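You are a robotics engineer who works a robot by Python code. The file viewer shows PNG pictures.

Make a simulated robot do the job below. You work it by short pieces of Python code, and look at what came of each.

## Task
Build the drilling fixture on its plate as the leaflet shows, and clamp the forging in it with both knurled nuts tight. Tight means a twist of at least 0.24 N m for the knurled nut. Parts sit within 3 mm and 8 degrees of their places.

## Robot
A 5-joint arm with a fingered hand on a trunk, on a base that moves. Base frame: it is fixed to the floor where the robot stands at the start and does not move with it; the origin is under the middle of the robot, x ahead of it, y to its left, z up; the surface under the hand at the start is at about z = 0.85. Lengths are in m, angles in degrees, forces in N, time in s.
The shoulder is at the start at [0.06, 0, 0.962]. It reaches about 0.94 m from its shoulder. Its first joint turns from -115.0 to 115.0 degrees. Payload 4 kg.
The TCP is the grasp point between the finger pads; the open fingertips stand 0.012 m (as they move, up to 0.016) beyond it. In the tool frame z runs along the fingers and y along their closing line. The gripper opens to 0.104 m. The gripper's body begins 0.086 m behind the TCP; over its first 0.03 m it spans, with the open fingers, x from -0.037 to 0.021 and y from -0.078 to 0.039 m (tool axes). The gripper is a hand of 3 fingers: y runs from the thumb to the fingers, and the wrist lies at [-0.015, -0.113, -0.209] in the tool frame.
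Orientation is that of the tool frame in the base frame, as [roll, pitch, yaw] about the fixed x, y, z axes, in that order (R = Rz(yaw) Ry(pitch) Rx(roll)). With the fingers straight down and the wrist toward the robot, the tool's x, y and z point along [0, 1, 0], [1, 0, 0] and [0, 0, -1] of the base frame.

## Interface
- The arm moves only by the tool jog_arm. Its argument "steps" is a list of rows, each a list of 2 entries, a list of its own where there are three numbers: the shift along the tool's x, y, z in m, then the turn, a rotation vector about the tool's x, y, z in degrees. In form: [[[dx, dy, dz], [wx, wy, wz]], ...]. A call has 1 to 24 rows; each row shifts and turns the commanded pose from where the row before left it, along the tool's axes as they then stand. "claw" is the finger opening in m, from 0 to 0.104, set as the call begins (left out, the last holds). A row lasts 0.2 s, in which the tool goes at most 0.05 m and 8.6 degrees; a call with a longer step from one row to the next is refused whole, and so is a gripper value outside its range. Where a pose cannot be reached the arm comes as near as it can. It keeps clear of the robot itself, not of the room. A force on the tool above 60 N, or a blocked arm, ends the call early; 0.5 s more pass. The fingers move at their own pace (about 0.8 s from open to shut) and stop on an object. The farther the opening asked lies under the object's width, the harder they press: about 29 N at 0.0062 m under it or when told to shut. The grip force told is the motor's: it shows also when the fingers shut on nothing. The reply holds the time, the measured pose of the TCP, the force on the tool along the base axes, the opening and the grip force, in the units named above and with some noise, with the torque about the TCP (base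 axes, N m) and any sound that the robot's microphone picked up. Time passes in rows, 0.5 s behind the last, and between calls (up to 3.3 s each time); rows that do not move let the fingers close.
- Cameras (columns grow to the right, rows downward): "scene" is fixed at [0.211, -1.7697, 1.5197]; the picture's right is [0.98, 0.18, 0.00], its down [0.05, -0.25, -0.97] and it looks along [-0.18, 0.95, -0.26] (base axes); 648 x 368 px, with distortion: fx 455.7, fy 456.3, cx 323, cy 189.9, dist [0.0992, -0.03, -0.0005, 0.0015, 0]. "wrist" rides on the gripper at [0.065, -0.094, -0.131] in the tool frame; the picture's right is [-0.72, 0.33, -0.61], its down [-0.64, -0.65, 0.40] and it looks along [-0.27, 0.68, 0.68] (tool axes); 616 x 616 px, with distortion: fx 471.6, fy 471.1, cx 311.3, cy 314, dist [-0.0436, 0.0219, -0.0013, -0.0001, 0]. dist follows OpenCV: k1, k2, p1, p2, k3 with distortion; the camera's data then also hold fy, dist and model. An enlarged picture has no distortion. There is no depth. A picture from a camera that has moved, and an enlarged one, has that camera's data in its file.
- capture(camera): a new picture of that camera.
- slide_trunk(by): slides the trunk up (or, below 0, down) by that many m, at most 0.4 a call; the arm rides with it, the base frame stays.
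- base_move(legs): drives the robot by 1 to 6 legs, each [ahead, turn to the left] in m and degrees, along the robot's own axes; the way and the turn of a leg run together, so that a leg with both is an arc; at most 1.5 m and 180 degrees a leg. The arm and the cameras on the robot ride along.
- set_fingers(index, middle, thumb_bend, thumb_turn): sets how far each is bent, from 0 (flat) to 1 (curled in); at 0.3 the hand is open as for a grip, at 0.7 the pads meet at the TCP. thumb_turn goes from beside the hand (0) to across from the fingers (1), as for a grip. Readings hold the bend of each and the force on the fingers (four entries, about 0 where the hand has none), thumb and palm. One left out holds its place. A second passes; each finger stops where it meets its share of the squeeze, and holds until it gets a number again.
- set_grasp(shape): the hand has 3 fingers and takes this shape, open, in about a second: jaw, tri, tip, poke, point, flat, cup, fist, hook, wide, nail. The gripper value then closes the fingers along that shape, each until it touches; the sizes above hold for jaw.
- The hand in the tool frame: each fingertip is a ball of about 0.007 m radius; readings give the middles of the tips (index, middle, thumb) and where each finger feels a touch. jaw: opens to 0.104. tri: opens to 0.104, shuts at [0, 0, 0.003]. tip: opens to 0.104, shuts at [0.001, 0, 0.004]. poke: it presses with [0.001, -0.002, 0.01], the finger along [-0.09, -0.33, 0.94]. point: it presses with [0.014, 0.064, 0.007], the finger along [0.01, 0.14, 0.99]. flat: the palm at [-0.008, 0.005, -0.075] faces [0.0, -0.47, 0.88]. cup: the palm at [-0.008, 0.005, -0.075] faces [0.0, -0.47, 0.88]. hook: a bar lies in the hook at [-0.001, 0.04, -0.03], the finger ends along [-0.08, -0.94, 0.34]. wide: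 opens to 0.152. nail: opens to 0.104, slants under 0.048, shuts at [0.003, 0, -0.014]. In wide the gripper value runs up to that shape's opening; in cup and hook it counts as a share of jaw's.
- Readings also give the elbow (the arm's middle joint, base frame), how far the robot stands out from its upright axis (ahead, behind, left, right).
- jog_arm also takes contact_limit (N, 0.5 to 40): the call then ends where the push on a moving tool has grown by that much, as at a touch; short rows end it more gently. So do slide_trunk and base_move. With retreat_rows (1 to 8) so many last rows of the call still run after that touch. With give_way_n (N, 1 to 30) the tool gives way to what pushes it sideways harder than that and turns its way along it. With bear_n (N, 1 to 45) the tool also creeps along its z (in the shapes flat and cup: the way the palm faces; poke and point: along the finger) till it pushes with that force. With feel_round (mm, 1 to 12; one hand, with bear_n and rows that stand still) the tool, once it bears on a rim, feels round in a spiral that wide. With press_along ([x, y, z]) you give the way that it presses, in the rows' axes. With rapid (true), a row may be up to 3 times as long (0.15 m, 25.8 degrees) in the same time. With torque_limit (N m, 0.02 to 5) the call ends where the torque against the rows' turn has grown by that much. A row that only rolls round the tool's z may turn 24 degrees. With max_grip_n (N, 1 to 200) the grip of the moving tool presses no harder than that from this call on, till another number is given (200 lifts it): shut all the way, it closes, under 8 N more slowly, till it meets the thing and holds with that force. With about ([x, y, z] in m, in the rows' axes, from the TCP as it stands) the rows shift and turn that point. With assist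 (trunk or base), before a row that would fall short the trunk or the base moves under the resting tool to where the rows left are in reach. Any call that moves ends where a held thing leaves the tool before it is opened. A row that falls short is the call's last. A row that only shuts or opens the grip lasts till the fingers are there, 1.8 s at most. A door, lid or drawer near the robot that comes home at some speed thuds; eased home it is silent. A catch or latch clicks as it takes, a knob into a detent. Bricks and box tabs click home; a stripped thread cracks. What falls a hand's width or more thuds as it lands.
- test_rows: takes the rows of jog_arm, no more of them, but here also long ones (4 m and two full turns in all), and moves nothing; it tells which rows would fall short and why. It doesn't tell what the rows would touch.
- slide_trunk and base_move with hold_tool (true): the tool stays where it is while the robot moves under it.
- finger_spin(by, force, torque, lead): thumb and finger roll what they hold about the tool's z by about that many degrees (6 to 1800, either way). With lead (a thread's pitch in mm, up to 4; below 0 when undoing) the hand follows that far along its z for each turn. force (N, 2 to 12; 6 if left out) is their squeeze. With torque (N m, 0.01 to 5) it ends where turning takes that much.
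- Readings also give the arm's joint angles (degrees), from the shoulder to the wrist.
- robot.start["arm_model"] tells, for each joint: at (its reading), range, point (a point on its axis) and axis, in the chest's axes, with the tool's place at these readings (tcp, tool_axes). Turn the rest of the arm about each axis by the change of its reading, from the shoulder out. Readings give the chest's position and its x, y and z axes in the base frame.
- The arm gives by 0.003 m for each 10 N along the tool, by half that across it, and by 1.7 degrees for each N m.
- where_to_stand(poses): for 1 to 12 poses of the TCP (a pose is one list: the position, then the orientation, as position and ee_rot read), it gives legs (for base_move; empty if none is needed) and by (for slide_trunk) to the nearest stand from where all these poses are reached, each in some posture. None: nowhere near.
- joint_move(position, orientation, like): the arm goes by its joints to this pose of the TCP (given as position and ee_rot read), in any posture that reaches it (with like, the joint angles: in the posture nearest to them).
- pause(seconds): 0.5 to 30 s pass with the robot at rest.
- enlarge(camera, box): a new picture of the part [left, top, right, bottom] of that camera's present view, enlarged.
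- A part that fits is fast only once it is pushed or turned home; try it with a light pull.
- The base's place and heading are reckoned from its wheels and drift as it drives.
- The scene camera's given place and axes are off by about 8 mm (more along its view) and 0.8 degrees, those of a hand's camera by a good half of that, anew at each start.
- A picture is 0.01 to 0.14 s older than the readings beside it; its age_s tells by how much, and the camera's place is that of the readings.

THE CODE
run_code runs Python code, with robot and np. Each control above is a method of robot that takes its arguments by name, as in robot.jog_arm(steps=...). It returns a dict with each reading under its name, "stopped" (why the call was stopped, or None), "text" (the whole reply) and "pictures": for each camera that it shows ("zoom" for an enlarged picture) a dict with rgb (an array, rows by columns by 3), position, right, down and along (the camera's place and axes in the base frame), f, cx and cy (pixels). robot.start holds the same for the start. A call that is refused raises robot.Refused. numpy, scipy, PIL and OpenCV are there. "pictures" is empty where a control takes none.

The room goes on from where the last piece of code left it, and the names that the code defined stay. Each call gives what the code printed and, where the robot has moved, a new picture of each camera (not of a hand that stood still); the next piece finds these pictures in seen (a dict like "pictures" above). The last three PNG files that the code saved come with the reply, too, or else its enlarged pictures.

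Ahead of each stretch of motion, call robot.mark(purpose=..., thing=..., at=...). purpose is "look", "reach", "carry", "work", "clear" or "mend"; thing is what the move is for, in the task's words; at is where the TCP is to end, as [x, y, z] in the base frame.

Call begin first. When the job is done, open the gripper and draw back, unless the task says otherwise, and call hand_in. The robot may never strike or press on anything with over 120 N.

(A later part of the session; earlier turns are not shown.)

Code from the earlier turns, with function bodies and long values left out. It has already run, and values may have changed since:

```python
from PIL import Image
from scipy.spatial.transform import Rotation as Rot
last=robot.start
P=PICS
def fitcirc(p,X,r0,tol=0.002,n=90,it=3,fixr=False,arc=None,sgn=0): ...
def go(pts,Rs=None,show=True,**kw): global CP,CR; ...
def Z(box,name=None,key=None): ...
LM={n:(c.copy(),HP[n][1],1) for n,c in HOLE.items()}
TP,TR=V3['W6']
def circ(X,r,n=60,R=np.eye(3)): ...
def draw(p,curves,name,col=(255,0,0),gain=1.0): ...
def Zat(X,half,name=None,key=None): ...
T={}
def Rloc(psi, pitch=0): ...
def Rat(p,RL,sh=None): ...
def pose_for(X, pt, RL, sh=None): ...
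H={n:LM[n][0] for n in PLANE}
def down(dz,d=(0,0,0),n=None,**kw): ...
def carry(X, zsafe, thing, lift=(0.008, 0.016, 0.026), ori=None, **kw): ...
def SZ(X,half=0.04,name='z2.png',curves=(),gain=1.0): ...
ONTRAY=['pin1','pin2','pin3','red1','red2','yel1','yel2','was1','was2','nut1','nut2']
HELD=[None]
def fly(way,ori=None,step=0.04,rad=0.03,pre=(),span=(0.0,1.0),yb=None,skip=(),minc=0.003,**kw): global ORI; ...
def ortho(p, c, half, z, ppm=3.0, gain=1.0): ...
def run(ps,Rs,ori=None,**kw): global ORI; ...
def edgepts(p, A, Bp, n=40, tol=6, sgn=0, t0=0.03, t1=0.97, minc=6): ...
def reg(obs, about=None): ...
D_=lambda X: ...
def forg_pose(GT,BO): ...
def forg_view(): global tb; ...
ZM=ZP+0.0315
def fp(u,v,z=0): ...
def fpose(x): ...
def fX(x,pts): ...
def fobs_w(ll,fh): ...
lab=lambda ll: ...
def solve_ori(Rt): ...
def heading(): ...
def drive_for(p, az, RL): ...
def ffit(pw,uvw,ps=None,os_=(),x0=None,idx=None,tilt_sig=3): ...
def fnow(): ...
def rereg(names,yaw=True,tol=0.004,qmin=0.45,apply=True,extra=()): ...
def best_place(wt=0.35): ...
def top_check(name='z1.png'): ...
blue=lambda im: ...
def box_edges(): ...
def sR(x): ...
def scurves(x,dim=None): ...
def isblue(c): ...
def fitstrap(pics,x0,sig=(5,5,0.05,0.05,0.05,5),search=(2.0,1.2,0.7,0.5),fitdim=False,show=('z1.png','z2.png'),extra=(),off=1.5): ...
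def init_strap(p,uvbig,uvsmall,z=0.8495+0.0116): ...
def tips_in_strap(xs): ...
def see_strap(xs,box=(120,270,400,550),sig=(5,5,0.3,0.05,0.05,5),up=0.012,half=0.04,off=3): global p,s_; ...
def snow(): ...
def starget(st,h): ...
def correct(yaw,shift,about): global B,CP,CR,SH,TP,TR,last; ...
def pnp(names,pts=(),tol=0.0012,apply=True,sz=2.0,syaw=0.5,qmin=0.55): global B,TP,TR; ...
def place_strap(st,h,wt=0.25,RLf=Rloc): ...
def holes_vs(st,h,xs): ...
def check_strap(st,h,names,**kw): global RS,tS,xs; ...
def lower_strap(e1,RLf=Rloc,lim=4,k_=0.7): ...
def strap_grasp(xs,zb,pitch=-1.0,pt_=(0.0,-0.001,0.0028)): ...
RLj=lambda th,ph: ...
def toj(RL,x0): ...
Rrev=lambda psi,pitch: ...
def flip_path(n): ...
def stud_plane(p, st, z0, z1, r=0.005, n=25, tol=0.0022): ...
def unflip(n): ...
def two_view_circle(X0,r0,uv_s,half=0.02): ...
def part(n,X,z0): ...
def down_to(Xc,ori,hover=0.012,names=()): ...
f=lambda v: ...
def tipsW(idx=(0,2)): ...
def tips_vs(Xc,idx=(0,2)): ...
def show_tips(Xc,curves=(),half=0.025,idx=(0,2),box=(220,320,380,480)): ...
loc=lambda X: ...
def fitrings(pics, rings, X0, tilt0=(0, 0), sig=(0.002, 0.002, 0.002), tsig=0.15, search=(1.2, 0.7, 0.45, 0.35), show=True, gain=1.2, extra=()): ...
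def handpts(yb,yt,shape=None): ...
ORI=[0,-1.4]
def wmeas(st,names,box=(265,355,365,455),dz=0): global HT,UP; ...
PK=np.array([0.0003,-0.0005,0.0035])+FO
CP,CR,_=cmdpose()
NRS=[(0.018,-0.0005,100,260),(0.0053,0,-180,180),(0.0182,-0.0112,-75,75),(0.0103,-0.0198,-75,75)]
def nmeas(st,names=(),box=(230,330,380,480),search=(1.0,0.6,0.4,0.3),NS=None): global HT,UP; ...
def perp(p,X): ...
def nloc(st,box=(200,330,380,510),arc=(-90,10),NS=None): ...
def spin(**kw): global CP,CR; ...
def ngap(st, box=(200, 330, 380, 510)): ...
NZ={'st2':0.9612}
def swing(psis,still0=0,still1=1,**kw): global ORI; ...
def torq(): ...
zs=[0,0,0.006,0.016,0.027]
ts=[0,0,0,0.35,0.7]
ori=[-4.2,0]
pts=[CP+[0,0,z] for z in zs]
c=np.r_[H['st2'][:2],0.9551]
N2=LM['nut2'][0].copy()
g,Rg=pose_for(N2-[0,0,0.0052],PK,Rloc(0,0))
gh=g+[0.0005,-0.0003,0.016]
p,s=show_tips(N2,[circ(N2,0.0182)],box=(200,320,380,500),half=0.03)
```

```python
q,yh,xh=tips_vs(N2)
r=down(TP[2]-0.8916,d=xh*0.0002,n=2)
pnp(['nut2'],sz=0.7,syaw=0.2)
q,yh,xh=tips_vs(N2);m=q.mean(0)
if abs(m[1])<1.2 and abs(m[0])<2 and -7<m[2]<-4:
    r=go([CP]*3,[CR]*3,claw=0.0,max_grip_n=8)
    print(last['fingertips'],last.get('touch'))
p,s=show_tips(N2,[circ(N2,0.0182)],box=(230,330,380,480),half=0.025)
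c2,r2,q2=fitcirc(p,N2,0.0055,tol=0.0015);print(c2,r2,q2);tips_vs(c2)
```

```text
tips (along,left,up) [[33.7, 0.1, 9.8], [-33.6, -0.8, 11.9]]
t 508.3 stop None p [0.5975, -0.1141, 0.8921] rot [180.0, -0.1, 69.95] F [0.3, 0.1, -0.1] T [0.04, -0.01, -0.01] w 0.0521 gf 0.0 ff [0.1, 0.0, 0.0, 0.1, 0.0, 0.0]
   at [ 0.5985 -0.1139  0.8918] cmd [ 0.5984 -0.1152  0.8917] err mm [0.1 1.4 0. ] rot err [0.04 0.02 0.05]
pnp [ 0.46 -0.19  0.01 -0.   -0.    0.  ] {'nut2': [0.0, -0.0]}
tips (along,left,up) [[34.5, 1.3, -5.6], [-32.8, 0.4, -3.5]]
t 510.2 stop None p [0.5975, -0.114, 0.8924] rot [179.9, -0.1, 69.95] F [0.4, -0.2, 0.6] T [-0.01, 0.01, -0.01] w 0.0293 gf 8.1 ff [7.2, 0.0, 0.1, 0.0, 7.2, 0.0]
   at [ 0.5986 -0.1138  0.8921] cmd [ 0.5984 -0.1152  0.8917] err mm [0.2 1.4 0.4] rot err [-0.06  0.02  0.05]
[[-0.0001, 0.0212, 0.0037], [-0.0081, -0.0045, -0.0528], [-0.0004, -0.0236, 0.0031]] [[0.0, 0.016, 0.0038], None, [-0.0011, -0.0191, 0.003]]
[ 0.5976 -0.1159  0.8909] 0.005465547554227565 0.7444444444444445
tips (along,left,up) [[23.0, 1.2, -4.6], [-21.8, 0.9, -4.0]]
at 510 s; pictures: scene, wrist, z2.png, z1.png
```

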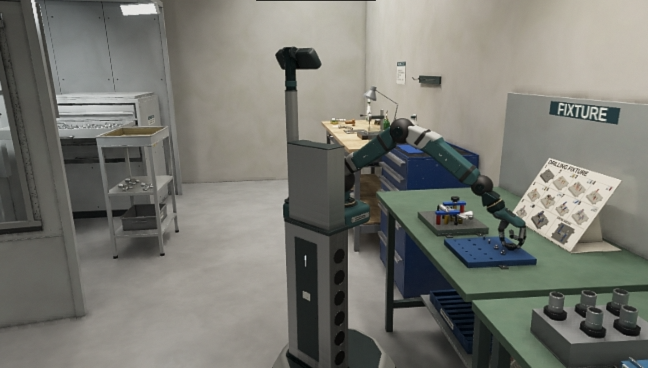

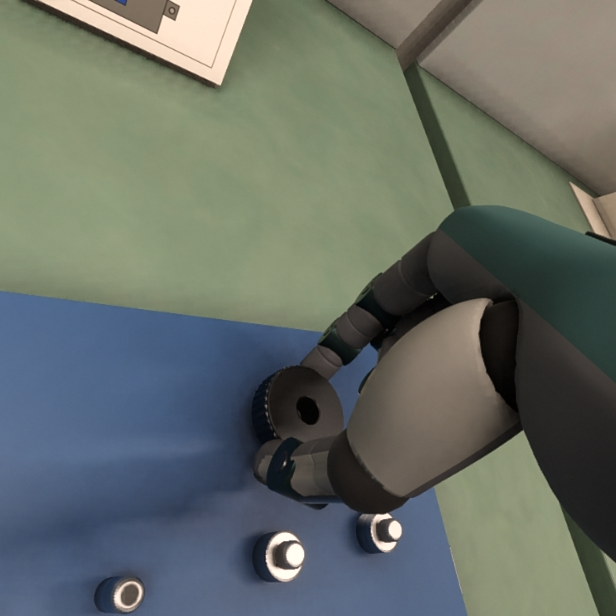

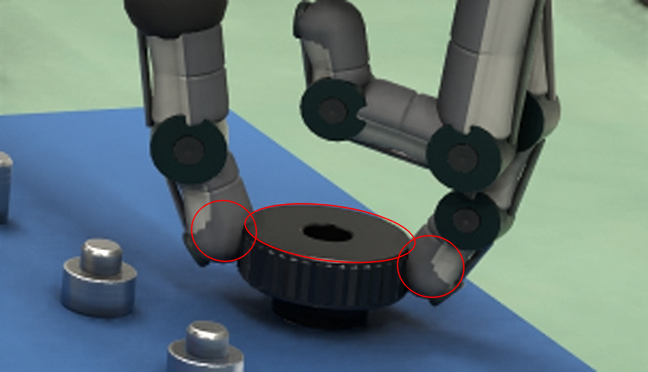

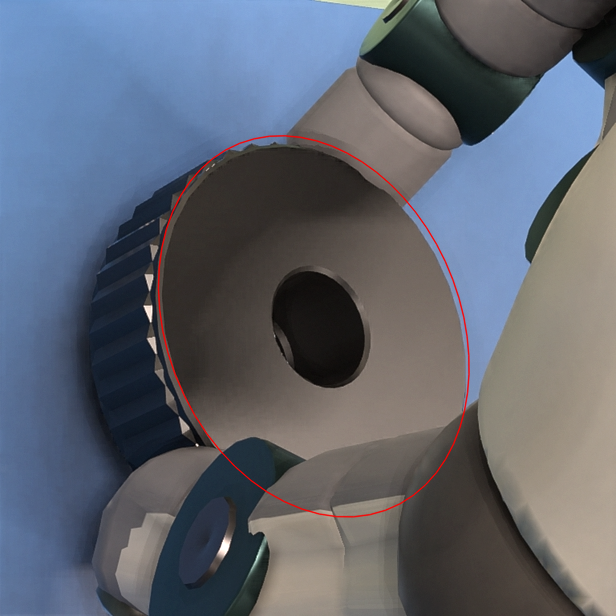

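```python
HT=TR.T@(c2-TP);UP=np.array([0,0,-1.0]);print(HT)
ONTRAY[:]=[]
HELD[0]=np.array([np.r_[HT+[0.013*np.cos(a),0.013*np.sin(a),0.006],0.006] for a in np.linspace(0,6.28,12)]+[np.r_[HT+[0.006*np.cos(a),0.006*np.sin(a),0.016],0.004] for a in np.linspace(0,6.28,8)])
Xs=np.r_[H['st1'][:2],0.9456+0.020+0.006]+[-0.001,-0.0005,0]
r=carry(Xs,0.982,'knurled nut',lift=(0.005,0.014,0.03),ori=[0,0],minc=0.002)
print(r['fingertips'],r.get('touch'),r['finger forces'])
e,top=nloc('st1')
```

```text
[-0.0023 -0.0003  0.0012]
   clearance {'hand': (np.float64(19.2), 'st1'), 'held': (np.float64(6.0), 'st1')}
t 513.5 stop None p [0.3936, 0.1241, 0.9706] rot [-179.9, -0.1, 90.55] F [0.1, 0.8, -0.5] T [0.0, 0.0, -0.01] w 0.0289 gf 8.5 ff [7.0, 0.0, 0.1, 0.0, 6.9, 0.1]
   at [0.3933 0.1253 0.9704] cmd [0.3932 0.1263 0.9728] err mm [ 0.1 -1.  -2.4] rot err [0.16 0.07 0.38]
[[-0.0001, 0.0212, 0.0037], [-0.0086, -0.0028, -0.059], [-0.0004, -0.0236, 0.0031]] [[-0.0001, 0.0153, 0.0045], None, [-0.0012, -0.019, 0.0027]] [7.0, 0.0, 0.1, 0.0, 6.9, 0.1]
D [0.17 0.21 0.3 ] res [-0.1 -0.2 -0.4  0.3] wrist washer [-0.29 -0.11 -0.  ] scene washer [-0.09  0.02  0.41] in hand [-0.28  0.16  0.02] up [-0.1 -0.7]
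nut top [0.3929 0.1234 0.9695] top-axis [-1.07 -1.12 23.93] bottom centre - stud top [-1.03 -0.86  3.93]
at 513 s; pictures: scene, wrist, z1.png, z2.png
```

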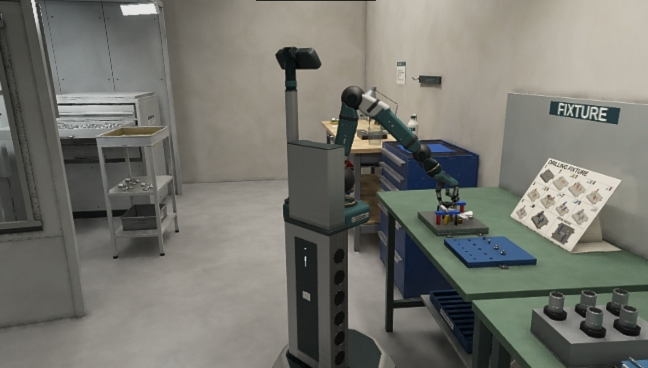

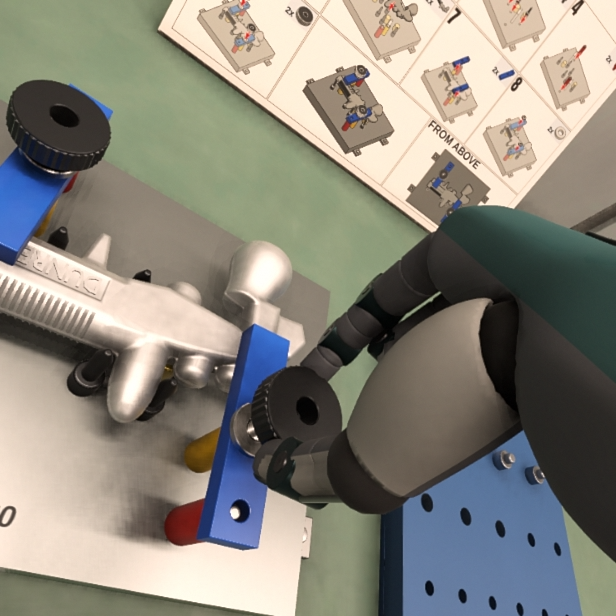

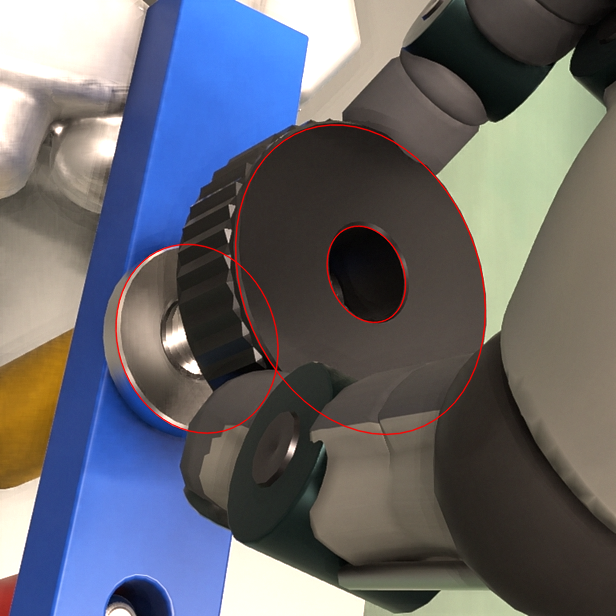

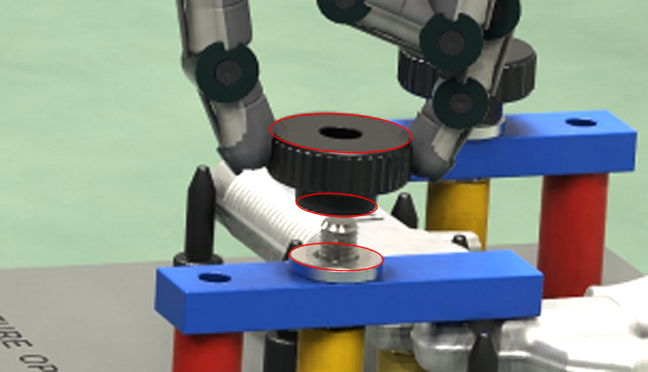

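```python
r=down(0.003,d=[0.0007,0.0004,0],n=1)
e,top=nloc('st1',arc=(-90,-10))
```

```text
t 514.1 stop None p [0.3931, 0.1271, 0.9689] rot [-179.8, 0.1, 90.95] F [0.3, -0.7, -1.0] T [0.0, 0.03, 0.0] w 0.0289 gf 7.8 ff [7.0, 0.0, 0.1, 0.1, 7.0, 0.0]
   at [0.3937 0.1276 0.9681] cmd [0.3939 0.1267 0.9698] err mm [-0.2  0.9 -1.8] rot err [ 0.21 -0.1  -0.04]
D [ 0.42 -0.36  0.08] res [-0.1 -0.2 -0.4  0.2] wrist washer [-0.43  0.39  0.  ] scene washer [-0.08  0.02  0.39] in hand [-0.29  0.18  0.01] up [-0.1 -0.5]
nut top [0.3936 0.1251 0.9669] top-axis [-0.37  0.57 21.35] bottom centre - stud top [-0.32  0.75  1.35]
at 514 s; pictures: scene, wrist, z1.png, z2.png
```

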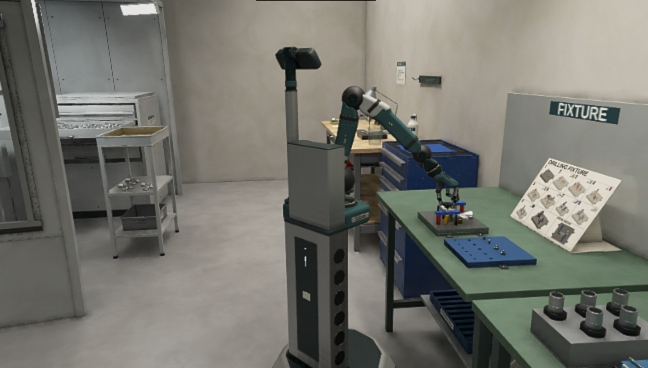

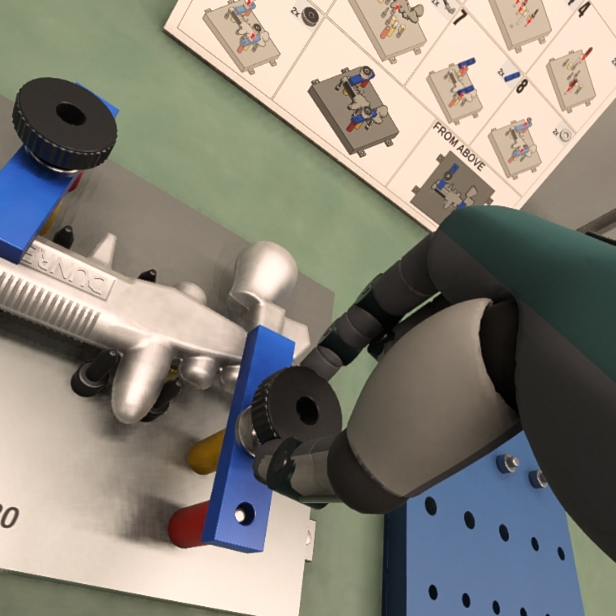

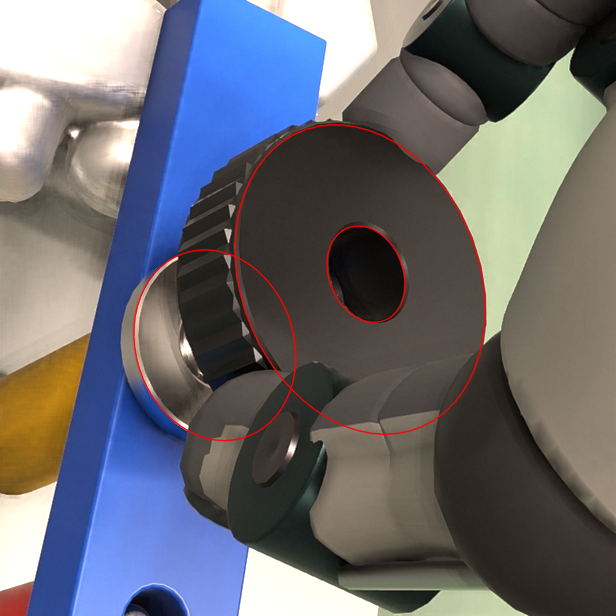

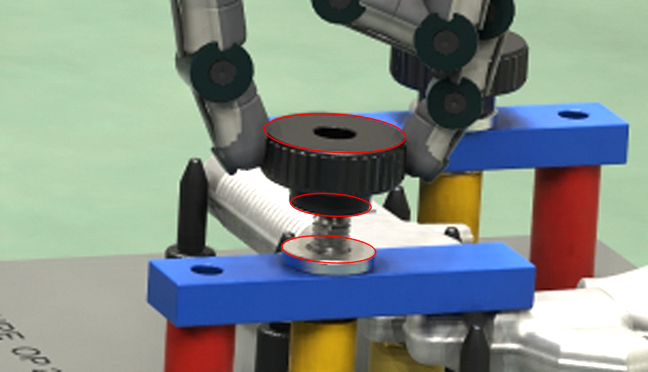

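```python
d=np.array([0.0002,-0.0003,0]);pts=[CP+d+[0,0,-z] for z in (0.002,0.004,0.006,0.008,0.010)]
r=go(pts,[Rat(q,Rloc(*ORI)) for q in pts],contact_limit=3)
e,top=nloc('st1',arc=(-90,-10),NS=NRS[:3])
```

```text
t 515.8 stop stopped in row 5: the force on the tool changed by as much as was asked; the commanded pose now lies on the row's line, as far along as the tool got p [0.3939, 0.1273, 0.9619] rot [-179.9, 0.1, 90.95] F [0.2, -0.3, 0.9] T [-0.01, -0.02, 0.0] w 0.0283 gf 8.3 ff [7.6, 0.0, 0.0, 0.0, 7.5, 0.0]
   at [0.3944 0.1267 0.9618] cmd [0.3937 0.1267 0.9622] err mm [ 0.8 -0.1 -0.4] rot err [ 0.11 -0.12 -0.04]
D [0.21 0.08 0.36] res [-0.  -0.  -0.1  0.1] wrist washer [-0.41  0.07 -0.  ] scene washer [-0.09  0.02  0.47] in hand [-0.32  0.18  0.03] up [-0.8  0.9]
nut top [0.3941 0.1246 0.961 ] top-axis [ 0.11  0.1  15.4 ] bottom centre - stud top [ 0.39 -0.22 -4.59]
at 516 s; pictures: scene, wrist, z1.png, z2.png
```

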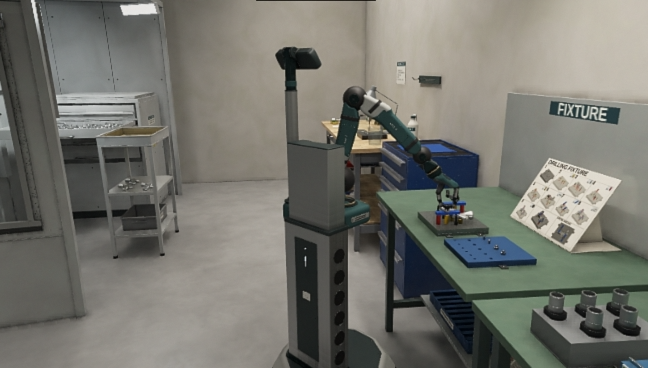

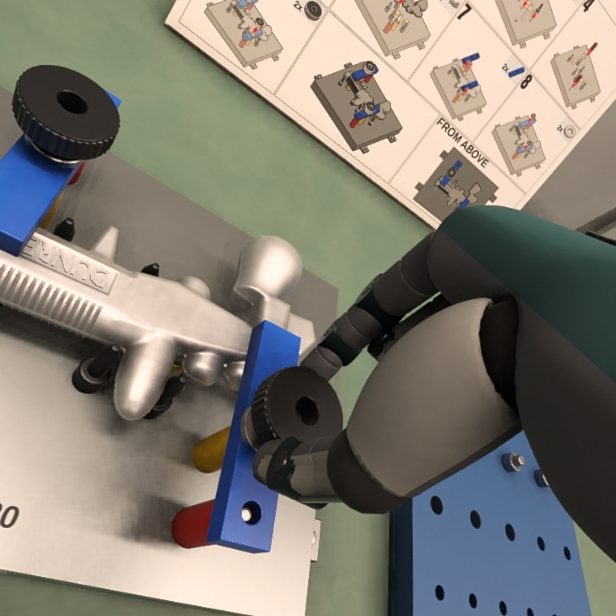

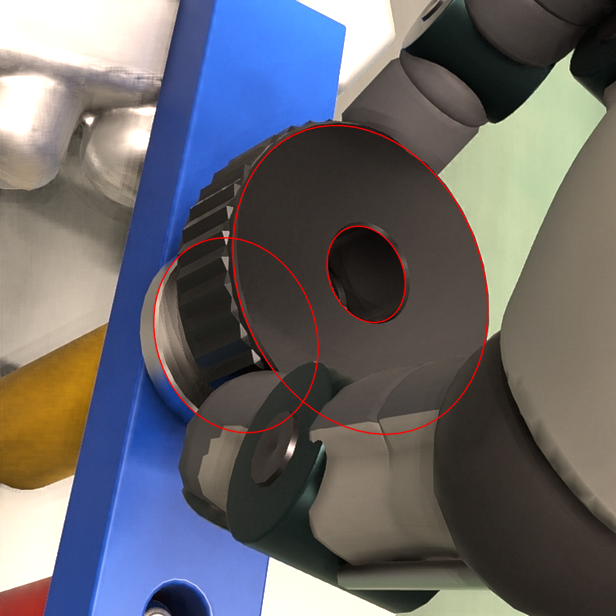

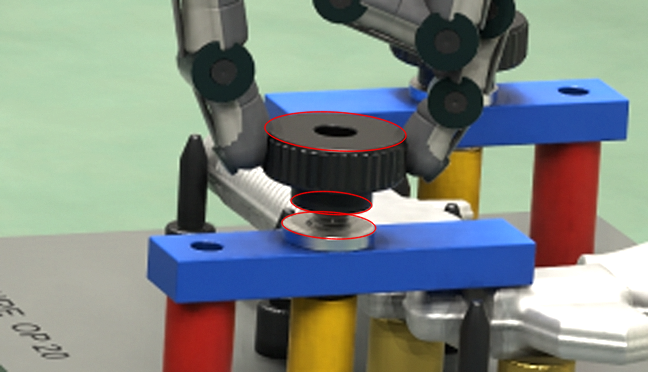

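```python
robot.mark(purpose='work',thing='knurled nut',at=[float(CP[0]),float(CP[1]),float(CP[2]-0.006)])
HELD[0]=None
NZ['st1']=0.9613;ngap('st1')
r0=spin(by=1020,force=6,torque=0.12,lead=2.1)
NZ['st1']=0.956
p,s=ngap('st1');print(CP)
```

```text
scene: nut top 0.9616 washer top 0.9357 gap mm 5.83 dx 0.06 TP z 0.9618
clock: 571.2
position: [0.4025, 0.1168, 0.955]
ee_rot: [-179.9, 0.1, 89.9]
ft_force: [0.4, 0.0, 0.3]
torque: [-0.01, -0.03, 0.01]
grip_width: 0.0338
finger_force: 0.1
shape: tip
bend: [0.57, 0.96, 0.58, 1.0]
finger forces: [0.0, 0.0, 0.0, 0.0, 0.1, 0.1]
fingertips: [[0.008, 0.024, 0.0045], [-0.0075, -0.0028, -0.0509], [-0.0095, -0.0264, 0.0034]]
joint angles: [54.1, 3.6, 0.0, 133.2, 0.0, 6.3, -0.2]
elbow: [0.0187, 0.1028, 1.3976]
trunk travel left (down, up): [-0.575, 0.415]
robot x, y, heading: [-0.0748, 0.0563, 53.5]
stands out: [0.375, 0.286, 0.326, 0.396]
chest position: [-0.0751, 0.056, 1.061]
chest axes: [[0.5901, 0.8073, 0.0], [-0.8073, 0.5901, 0.0], [0.0, 0.0, 1.0]]
fingers rolled: 1020.0
strokes: 28
t 571.2 stop None p [0.395, 0.1265, 0.9562] rot [-179.9, 0.1, 90.95] F [0.4, 0.0, 0.3] T [-0.01, -0.03, 0.01] w 0.0338 gf 0.1 ff [0.0, 0.0, 0.0, 0.0, 0.1, 0.1]
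scene: nut top 0.9557 washer top 0.9358 gap mm -0.12 dx 0.08 TP z 0.9564
[0.3938 0.1267 0.9562]
at 571 s; pictures: scene, wrist, z1.png, z2.png
```

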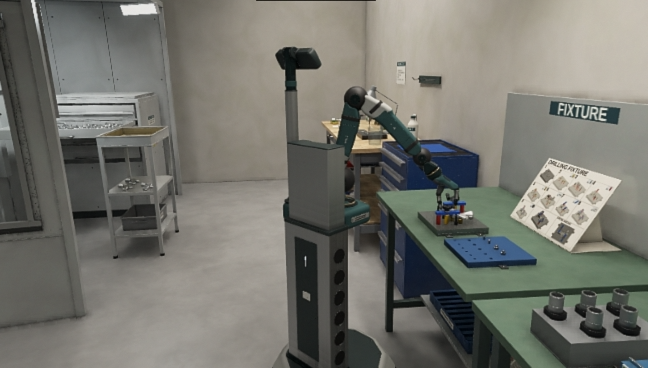

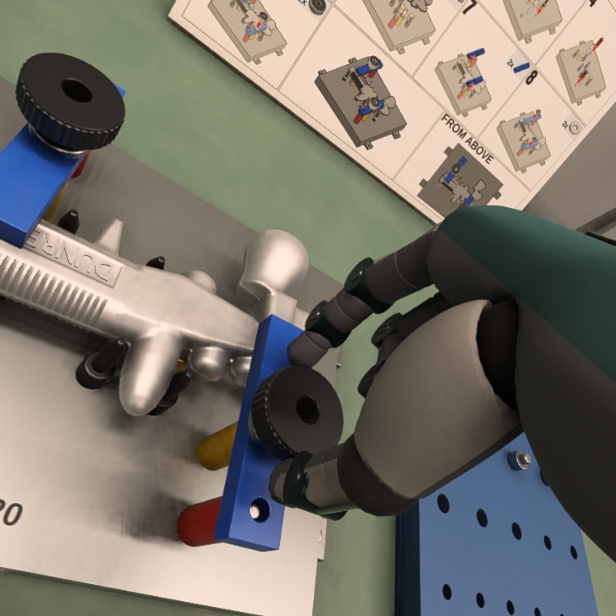

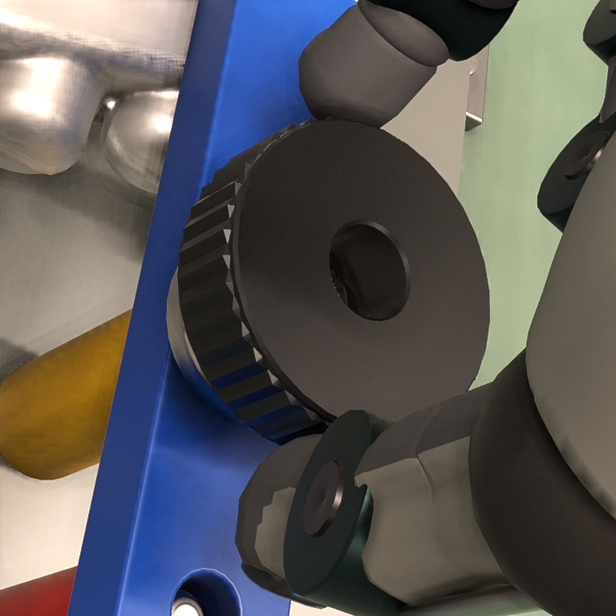

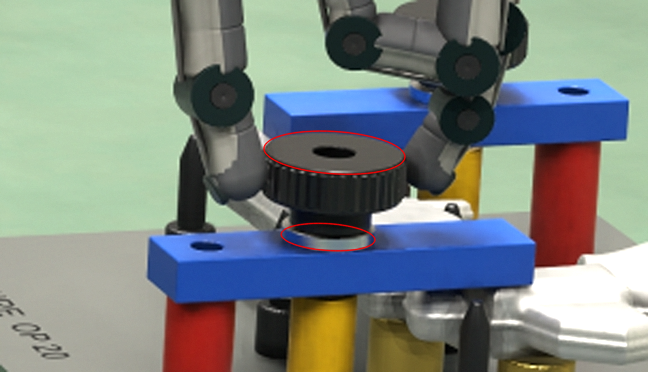

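```python
r0=spin(by=360,force=12,torque=0.32,lead=1.5)
p,s=ngap('st1',box=(230,330,380,480));print(CP,np.degrees(Rot.from_matrix(Rat(CP,Rloc(0,0)).T@CR).as_rotvec()))
```

```text
clock: 588.7
position: [0.4013, 0.1158, 0.9553]
ee_rot: [-179.9, 0.1, 89.8]
ft_force: [0.1, 0.1, -0.3]
mean force: [0.35, -0.41, 0.05]
torque: [0.01, 0.0, -0.03]
grip_width: 0.0286
finger_force: 8.8
shape: tip
bend: [0.58, 1.0, 0.58, 1.0]
finger forces: [8.5, 0.0, 0.0, 0.0, 8.1, 0.0]
fingertips: [[-0.0002, 0.0205, 0.0042], [-0.0095, -0.0031, -0.0593], [0.0009, -0.0238, 0.0034]]
touch: [[0.0002, 0.0166, 0.0043], -, [0.0005, -0.0181, 0.0032]]
joint angles: [54.1, 3.7, 0.0, 133.3, 0.0, 6.1, -0.1]
elbow: [0.0187, 0.1028, 1.3976]
trunk travel left (down, up): [-0.575, 0.415]
robot x, y, heading: [-0.0748, 0.0563, 53.5]
stands out: [0.372, 0.286, 0.326, 0.395]
chest position: [-0.0751, 0.0559, 1.061]
chest axes: [[0.5903, 0.8072, 0.0], [-0.8072, 0.5903, 0.0001], [0.0001, 0.0, 1.0]]
fingers rolled: 136.0
strokes: 4
stopped: the wrist has no room to roll
t 588.7 stop the wrist has no room to roll p [0.3938, 0.1255, 0.9565] rot [-179.9, 0.1, 90.85] F [0.1, 0.1, -0.3] T [0.01, 0.0, -0.03] w 0.0286 gf 8.8 ff [8.5, 0.0, 0.0, 0.0, 8.1, 0.0]
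scene: nut top 0.9553 washer top 0.9355 gap mm -0.26 dx 0.07 TP z 0.9557
[0.3945 0.1267 0.9562] [ 0.0382 -0.0382  0.0728]
at 589 s; pictures: scene, wrist, z1.png, z2.png
```

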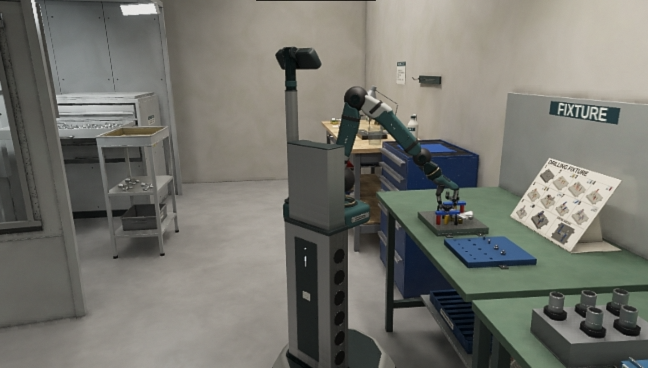

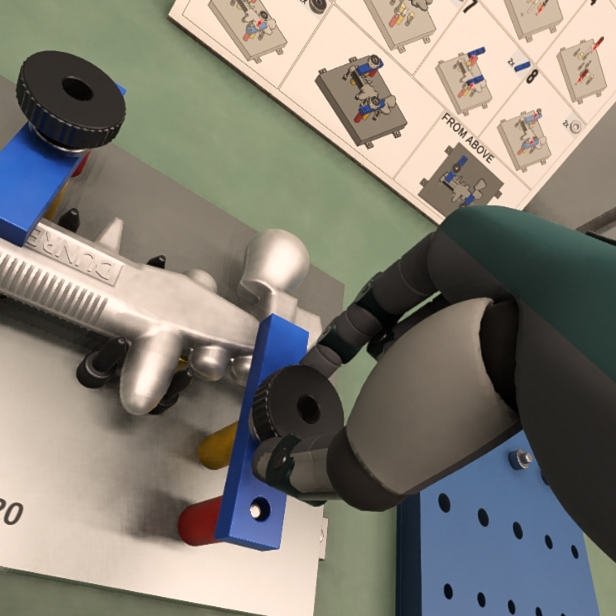

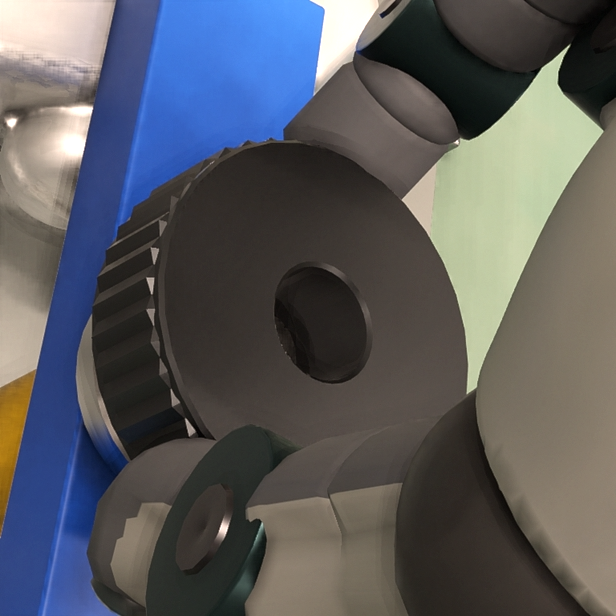

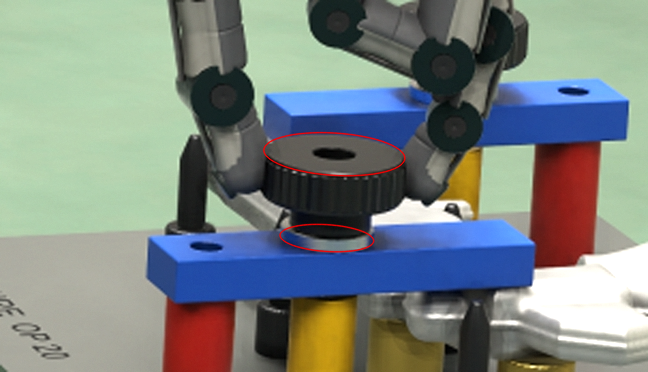

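```python
PV=np.array([-0.002,0.0,0.0058]);XP=CP+CR@PV;print(XP)
r=swing([-3.5,-7,-10,-12.5],still0=2,claw=0.0,max_grip_n=20,torque_limit=0.38)
p,s=ngap('st1',box=(230,330,380,480))
```

```text
[0.3946 0.1247 0.9504]
t 591.0 stop None p [0.3929, 0.126, 0.9551] rot [179.9, -9.3, 77.35] F [0.9, 0.6, -0.4] T [-0.02, 0.03, 0.21] w 0.026 gf 20.0 ff [20.8, 0.0, 0.1, 0.1, 20.0, 0.0]
   at [0.3942 0.1258 0.9553] cmd [0.3948 0.1257 0.9564] err mm [-0.6  0.1 -1.1] rot err [-0.1 -0.2 -0.1]
   psi -12.5 T [-0.02  0.03  0.21] about nut axis 0.209 tips [[1.9, 19.7, 3.9], [-2.2, -22.6, 3.1]] touch [[0.0002, 0.0168, 0.0041], None, [-0.0013, -0.0179, 0.0028]] ff [20.8, 0.0, 0.1, 0.1, 20.0, 0.0]
scene: nut top 0.9553 washer top 0.9355 gap mm -0.24 dx 0.07 TP z 0.9553
at 591 s; pictures: scene, wrist, z1.png, z2.png
```

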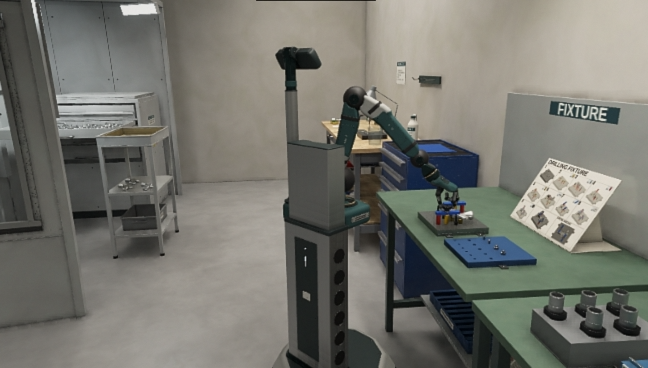

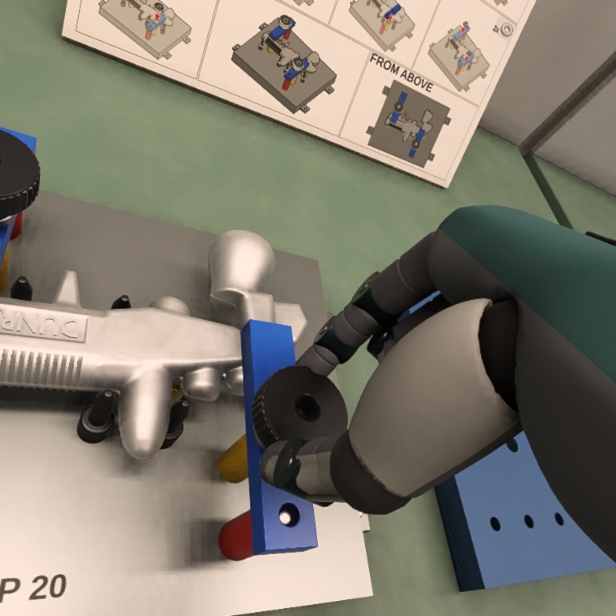

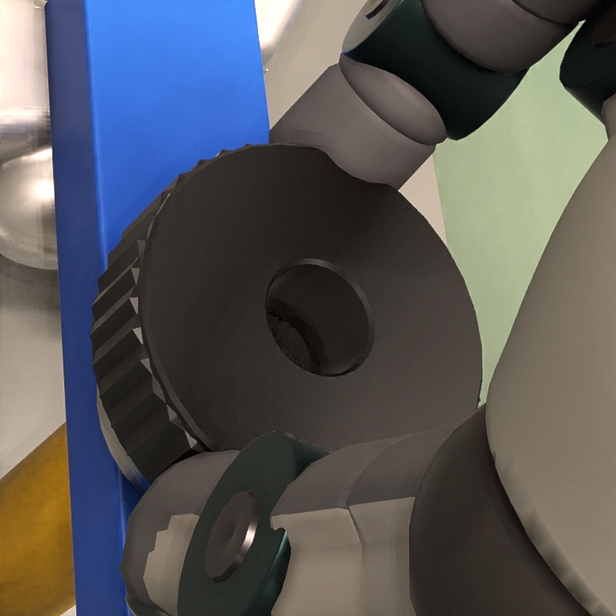

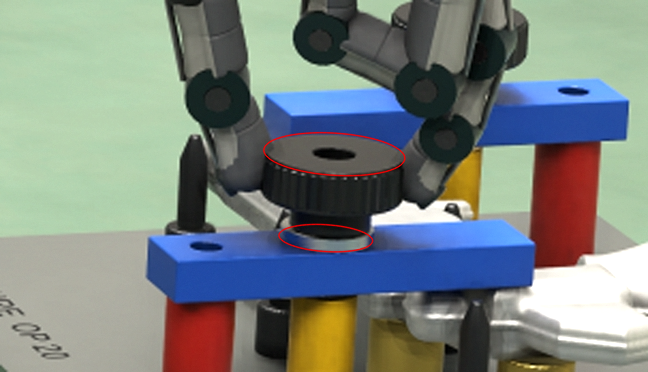

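```python
r=swing([-16,-19,-22],torque_limit=0.16)
p,s=ngap('st1',box=(230,330,380,480))
```

```text
t 592.0 stop None p [0.3927, 0.1262, 0.9553] rot [179.7, -17.5, 67.45] F [-0.2, -2.1, 0.2] T [-0.01, 0.03, 0.37] w 0.0262 gf 20.4 ff [22.2, 0.1, 0.1, 0.0, 22.3, 0.0]
   at [0.3936 0.1261 0.9553] cmd [0.3946 0.1248 0.9565] err mm [-1.   1.3 -1.3] rot err [-0.1  -0.24 -0.51]
   psi -22 T [-0.01  0.03  0.37] about nut axis 0.37 tips [[1.9, 19.7, 3.9], [-2.2, -22.6, 3.1]] touch [[0.0009, 0.0162, 0.0047], None, [-0.0015, -0.0186, 0.003]] ff [22.2, 0.1, 0.1, 0.0, 22.3, 0.0]
scene: nut top 0.9553 washer top 0.9355 gap mm -0.27 dx 0.11 TP z 0.9553
at 592 s; pictures: scene, wrist, z1.png, z2.png
```

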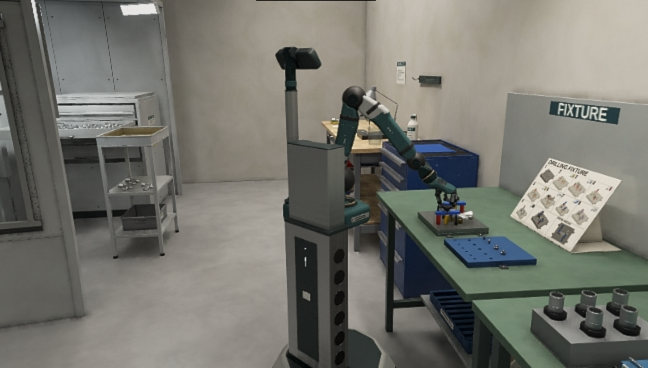

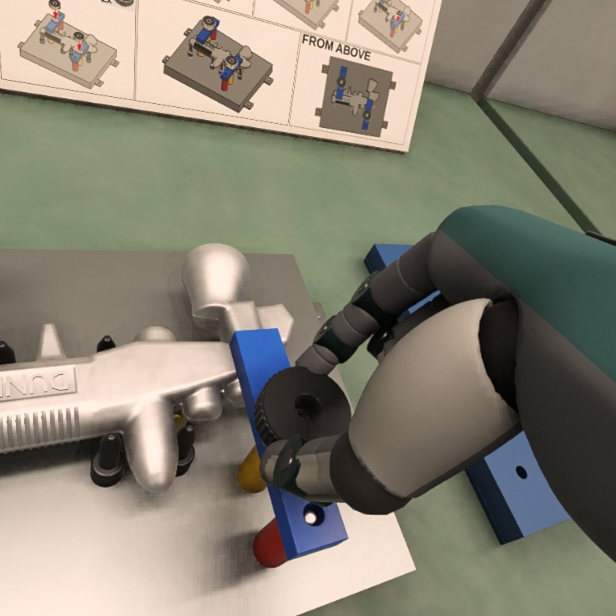

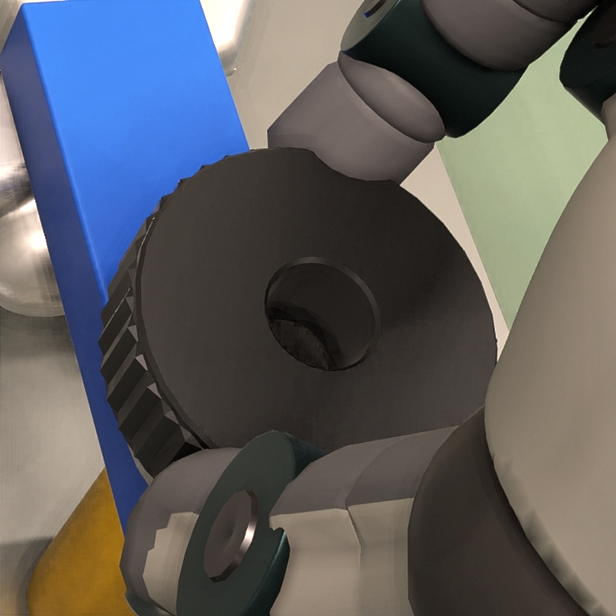

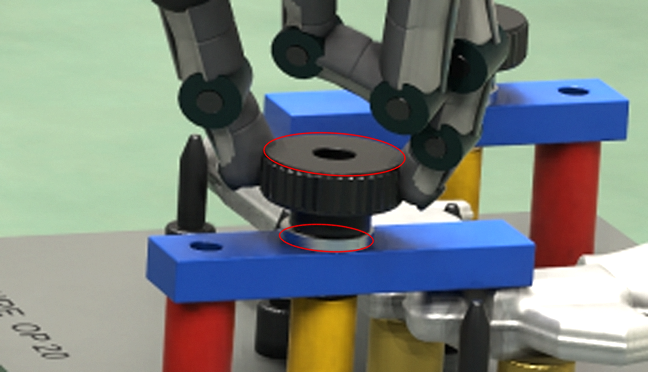

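```python
end=np.array([0.36,0.115,1.06])
robot.mark(purpose='clear',thing='knurled nut',at=end.tolist())
pts=[CP.copy(),CP.copy(),CP+[0,0,0.006],CP+[0,0,0.018],CP+[0,0,0.036]]+[CP+[0,0,0.036]+(end-CP-[0,0,0.036])*t for t in (0.35,0.7,1.0)]
ps=[-22,-22,-22,-22,-20,-17,-14,-12]
r=run(pts,[Rat(q,Rloc(a,0)) for q,a in zip(pts,ps)],[-12,0],claw=0.07,max_grip_n=20)
c=np.r_[(H['st1'][:2]+H['st2'][:2])/2,0.915]
s=SZ(c,0.075,'z2.png',[],gain=1.2)
p=Zat(c,0.12,'z1.png')
```

```text
t 595.4 stop None p [0.3612, 0.1146, 1.0615] rot [180.0, -9.2, 75.85] F [-0.4, -0.1, -0.1] T [-0.03, 0.0, -0.01] w 0.0683 gf 0.0 ff [0.1, 0.0, 0.0, 0.0, 0.0, 0.1]
   at [0.3603 0.1147 1.0606] cmd [0.36  0.115 1.06 ] err mm [ 0.3 -0.3  0.6] rot err [ 0.01 -0.04  0.21]
(pics, x0, sig=(5, 5, 0.05, 0.05, 0.05, 5), search=(2.0, 1.2, 0.7, 0.5), fitdim=False, show=('z1.png', 'z2.png'), extra=(), off=1.5)
at 595 s; pictures: scene, wrist, z2.png, z1.png
```

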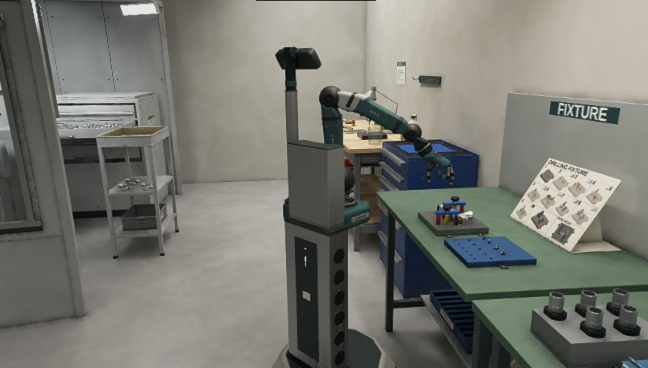

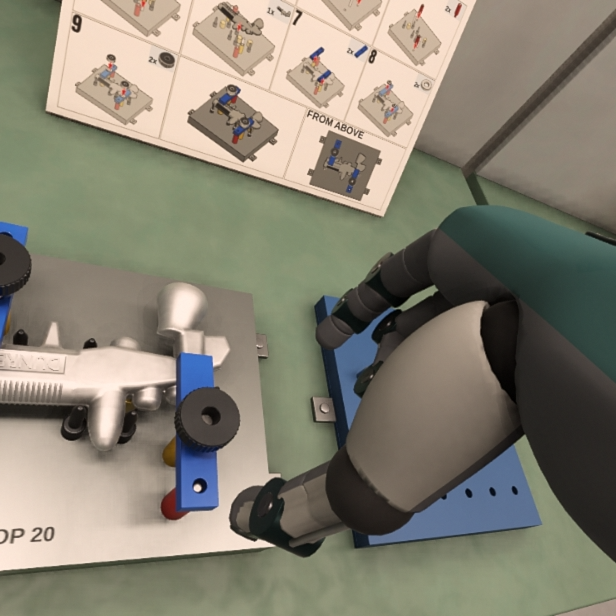

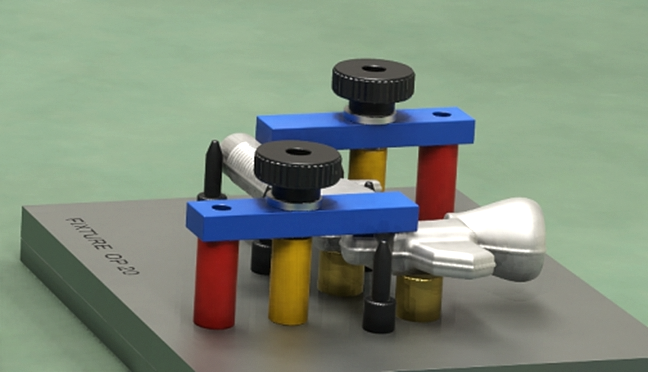

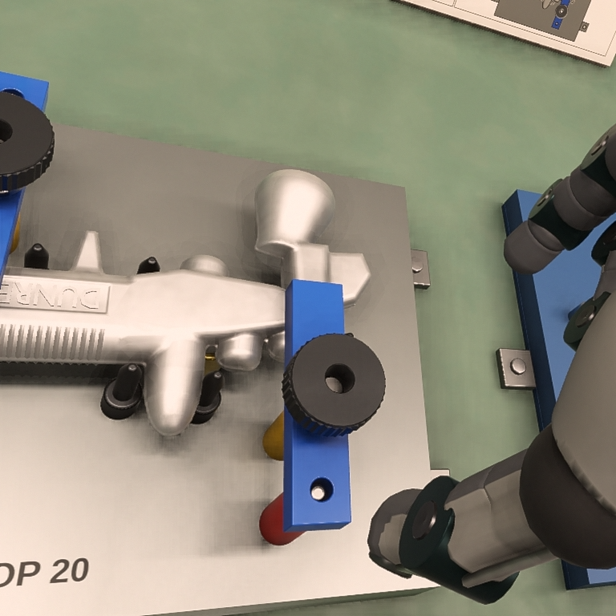

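```python
LM['n1']=(np.r_[H['st1'][:2],0.9553],0.0055,0);LM['tabx']=LM['tab']
pnp(['n1','tab','tab2'],sz=0.7,syaw=0.2)
p=Z([0,240,300,540])
a,f_,inv_=ortho(p,(0.43,0.185),0.085,ZM,ppm=4);b,_,_=ortho(P['Ft'],(0.43,0.185),0.085,ZM,ppm=4)
Image.fromarray(np.hstack([a,b])).save('z1.png')
# straps: draw the nominal top outline in both cameras
u=np.array([np.cos(np.radians(16.5)),np.sin(np.radians(16.5)),0]);v=np.array([-u[1],u[0],0])
print(ZM,[ (h,np.round(((H[h]-H[st])@u*1000,(H[h]-H[st])@v*1000),1)) for h,st in (('a','st1'),('b','st2'))])
cv=[]
for st,sg in (('st1',1),('st2',-1)):
    c=np.r_[H[st][:2],0.9315]
    cv.append(np.array([c+sg*u*x_+v*y_ for x_,y_ in ((-0.045,-0.011),(0.053,-0.011),(0.053,0.011),(-0.045,0.011),(-0.045,-0.011))]))
draw(p,cv,'z2.png',gain=1.1)
s=SZ(np.r_[(H['st1'][:2]+H['st2'][:2])/2,0.915],0.055,'z3.png',cv,gain=1.2)
```

```text
pnp [ 0.39 -0.48 -0.52 -0.02 -0.05 -0.05] {'n1': [-0.25, 0.17], 'tab': [0.19, 0.08], 'tab2': [-0.24, -0.21]}
0.9091 [('a', array([-33.9,  -0.2])), ('b', array([33.6, -0.1]))]
at 595 s; pictures: z1.png, z2.png, z3.png
```

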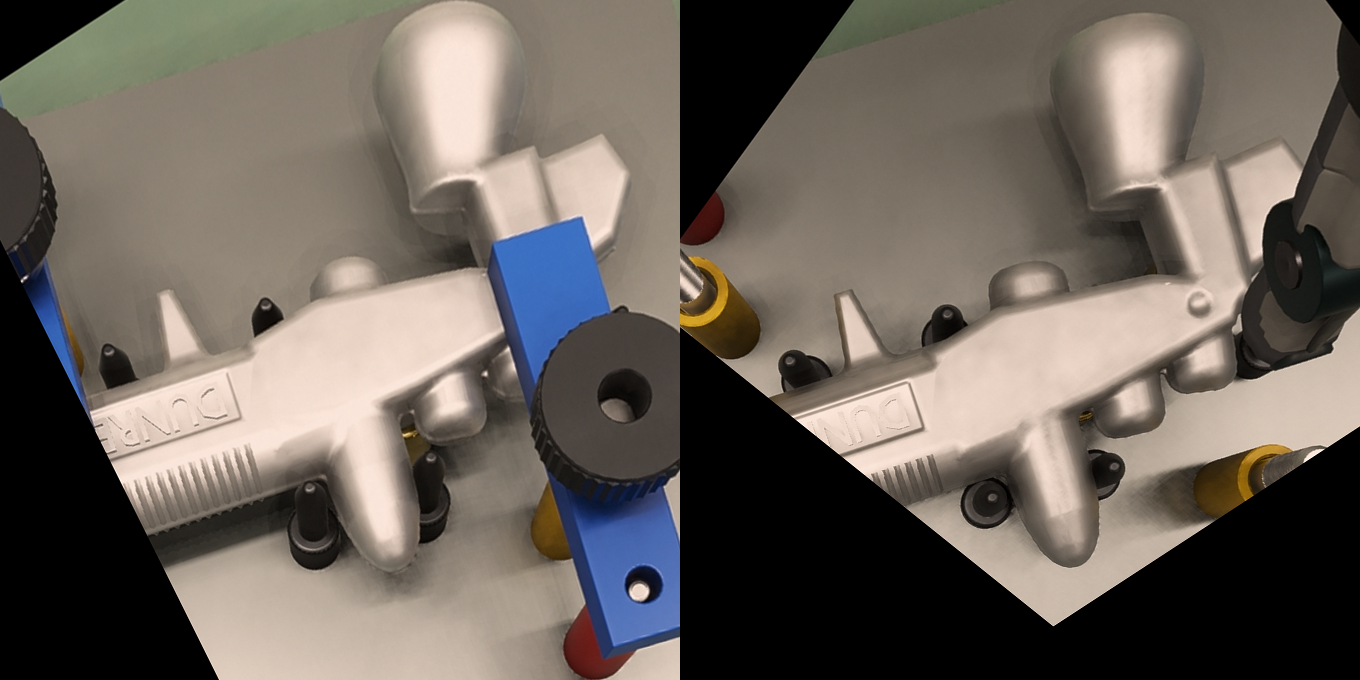

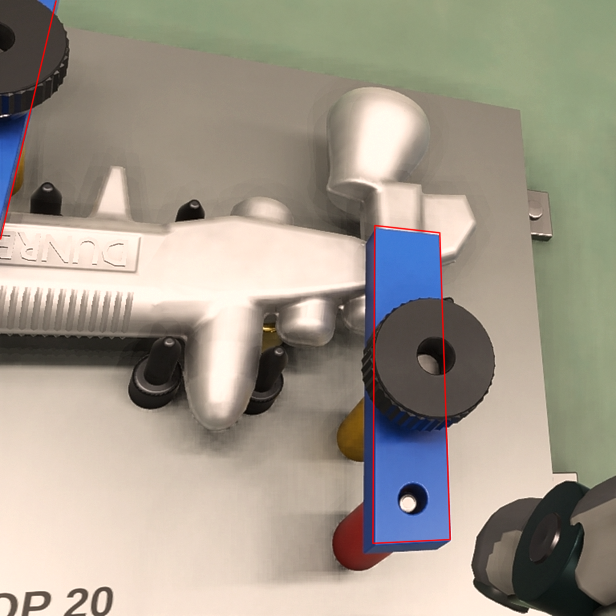

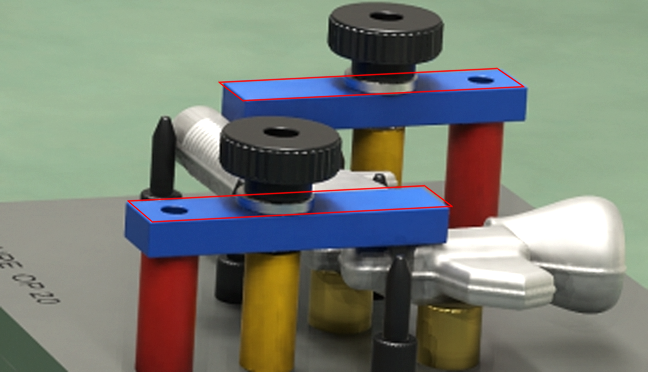

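Request:
hand_in()

```text
Handed in.
```

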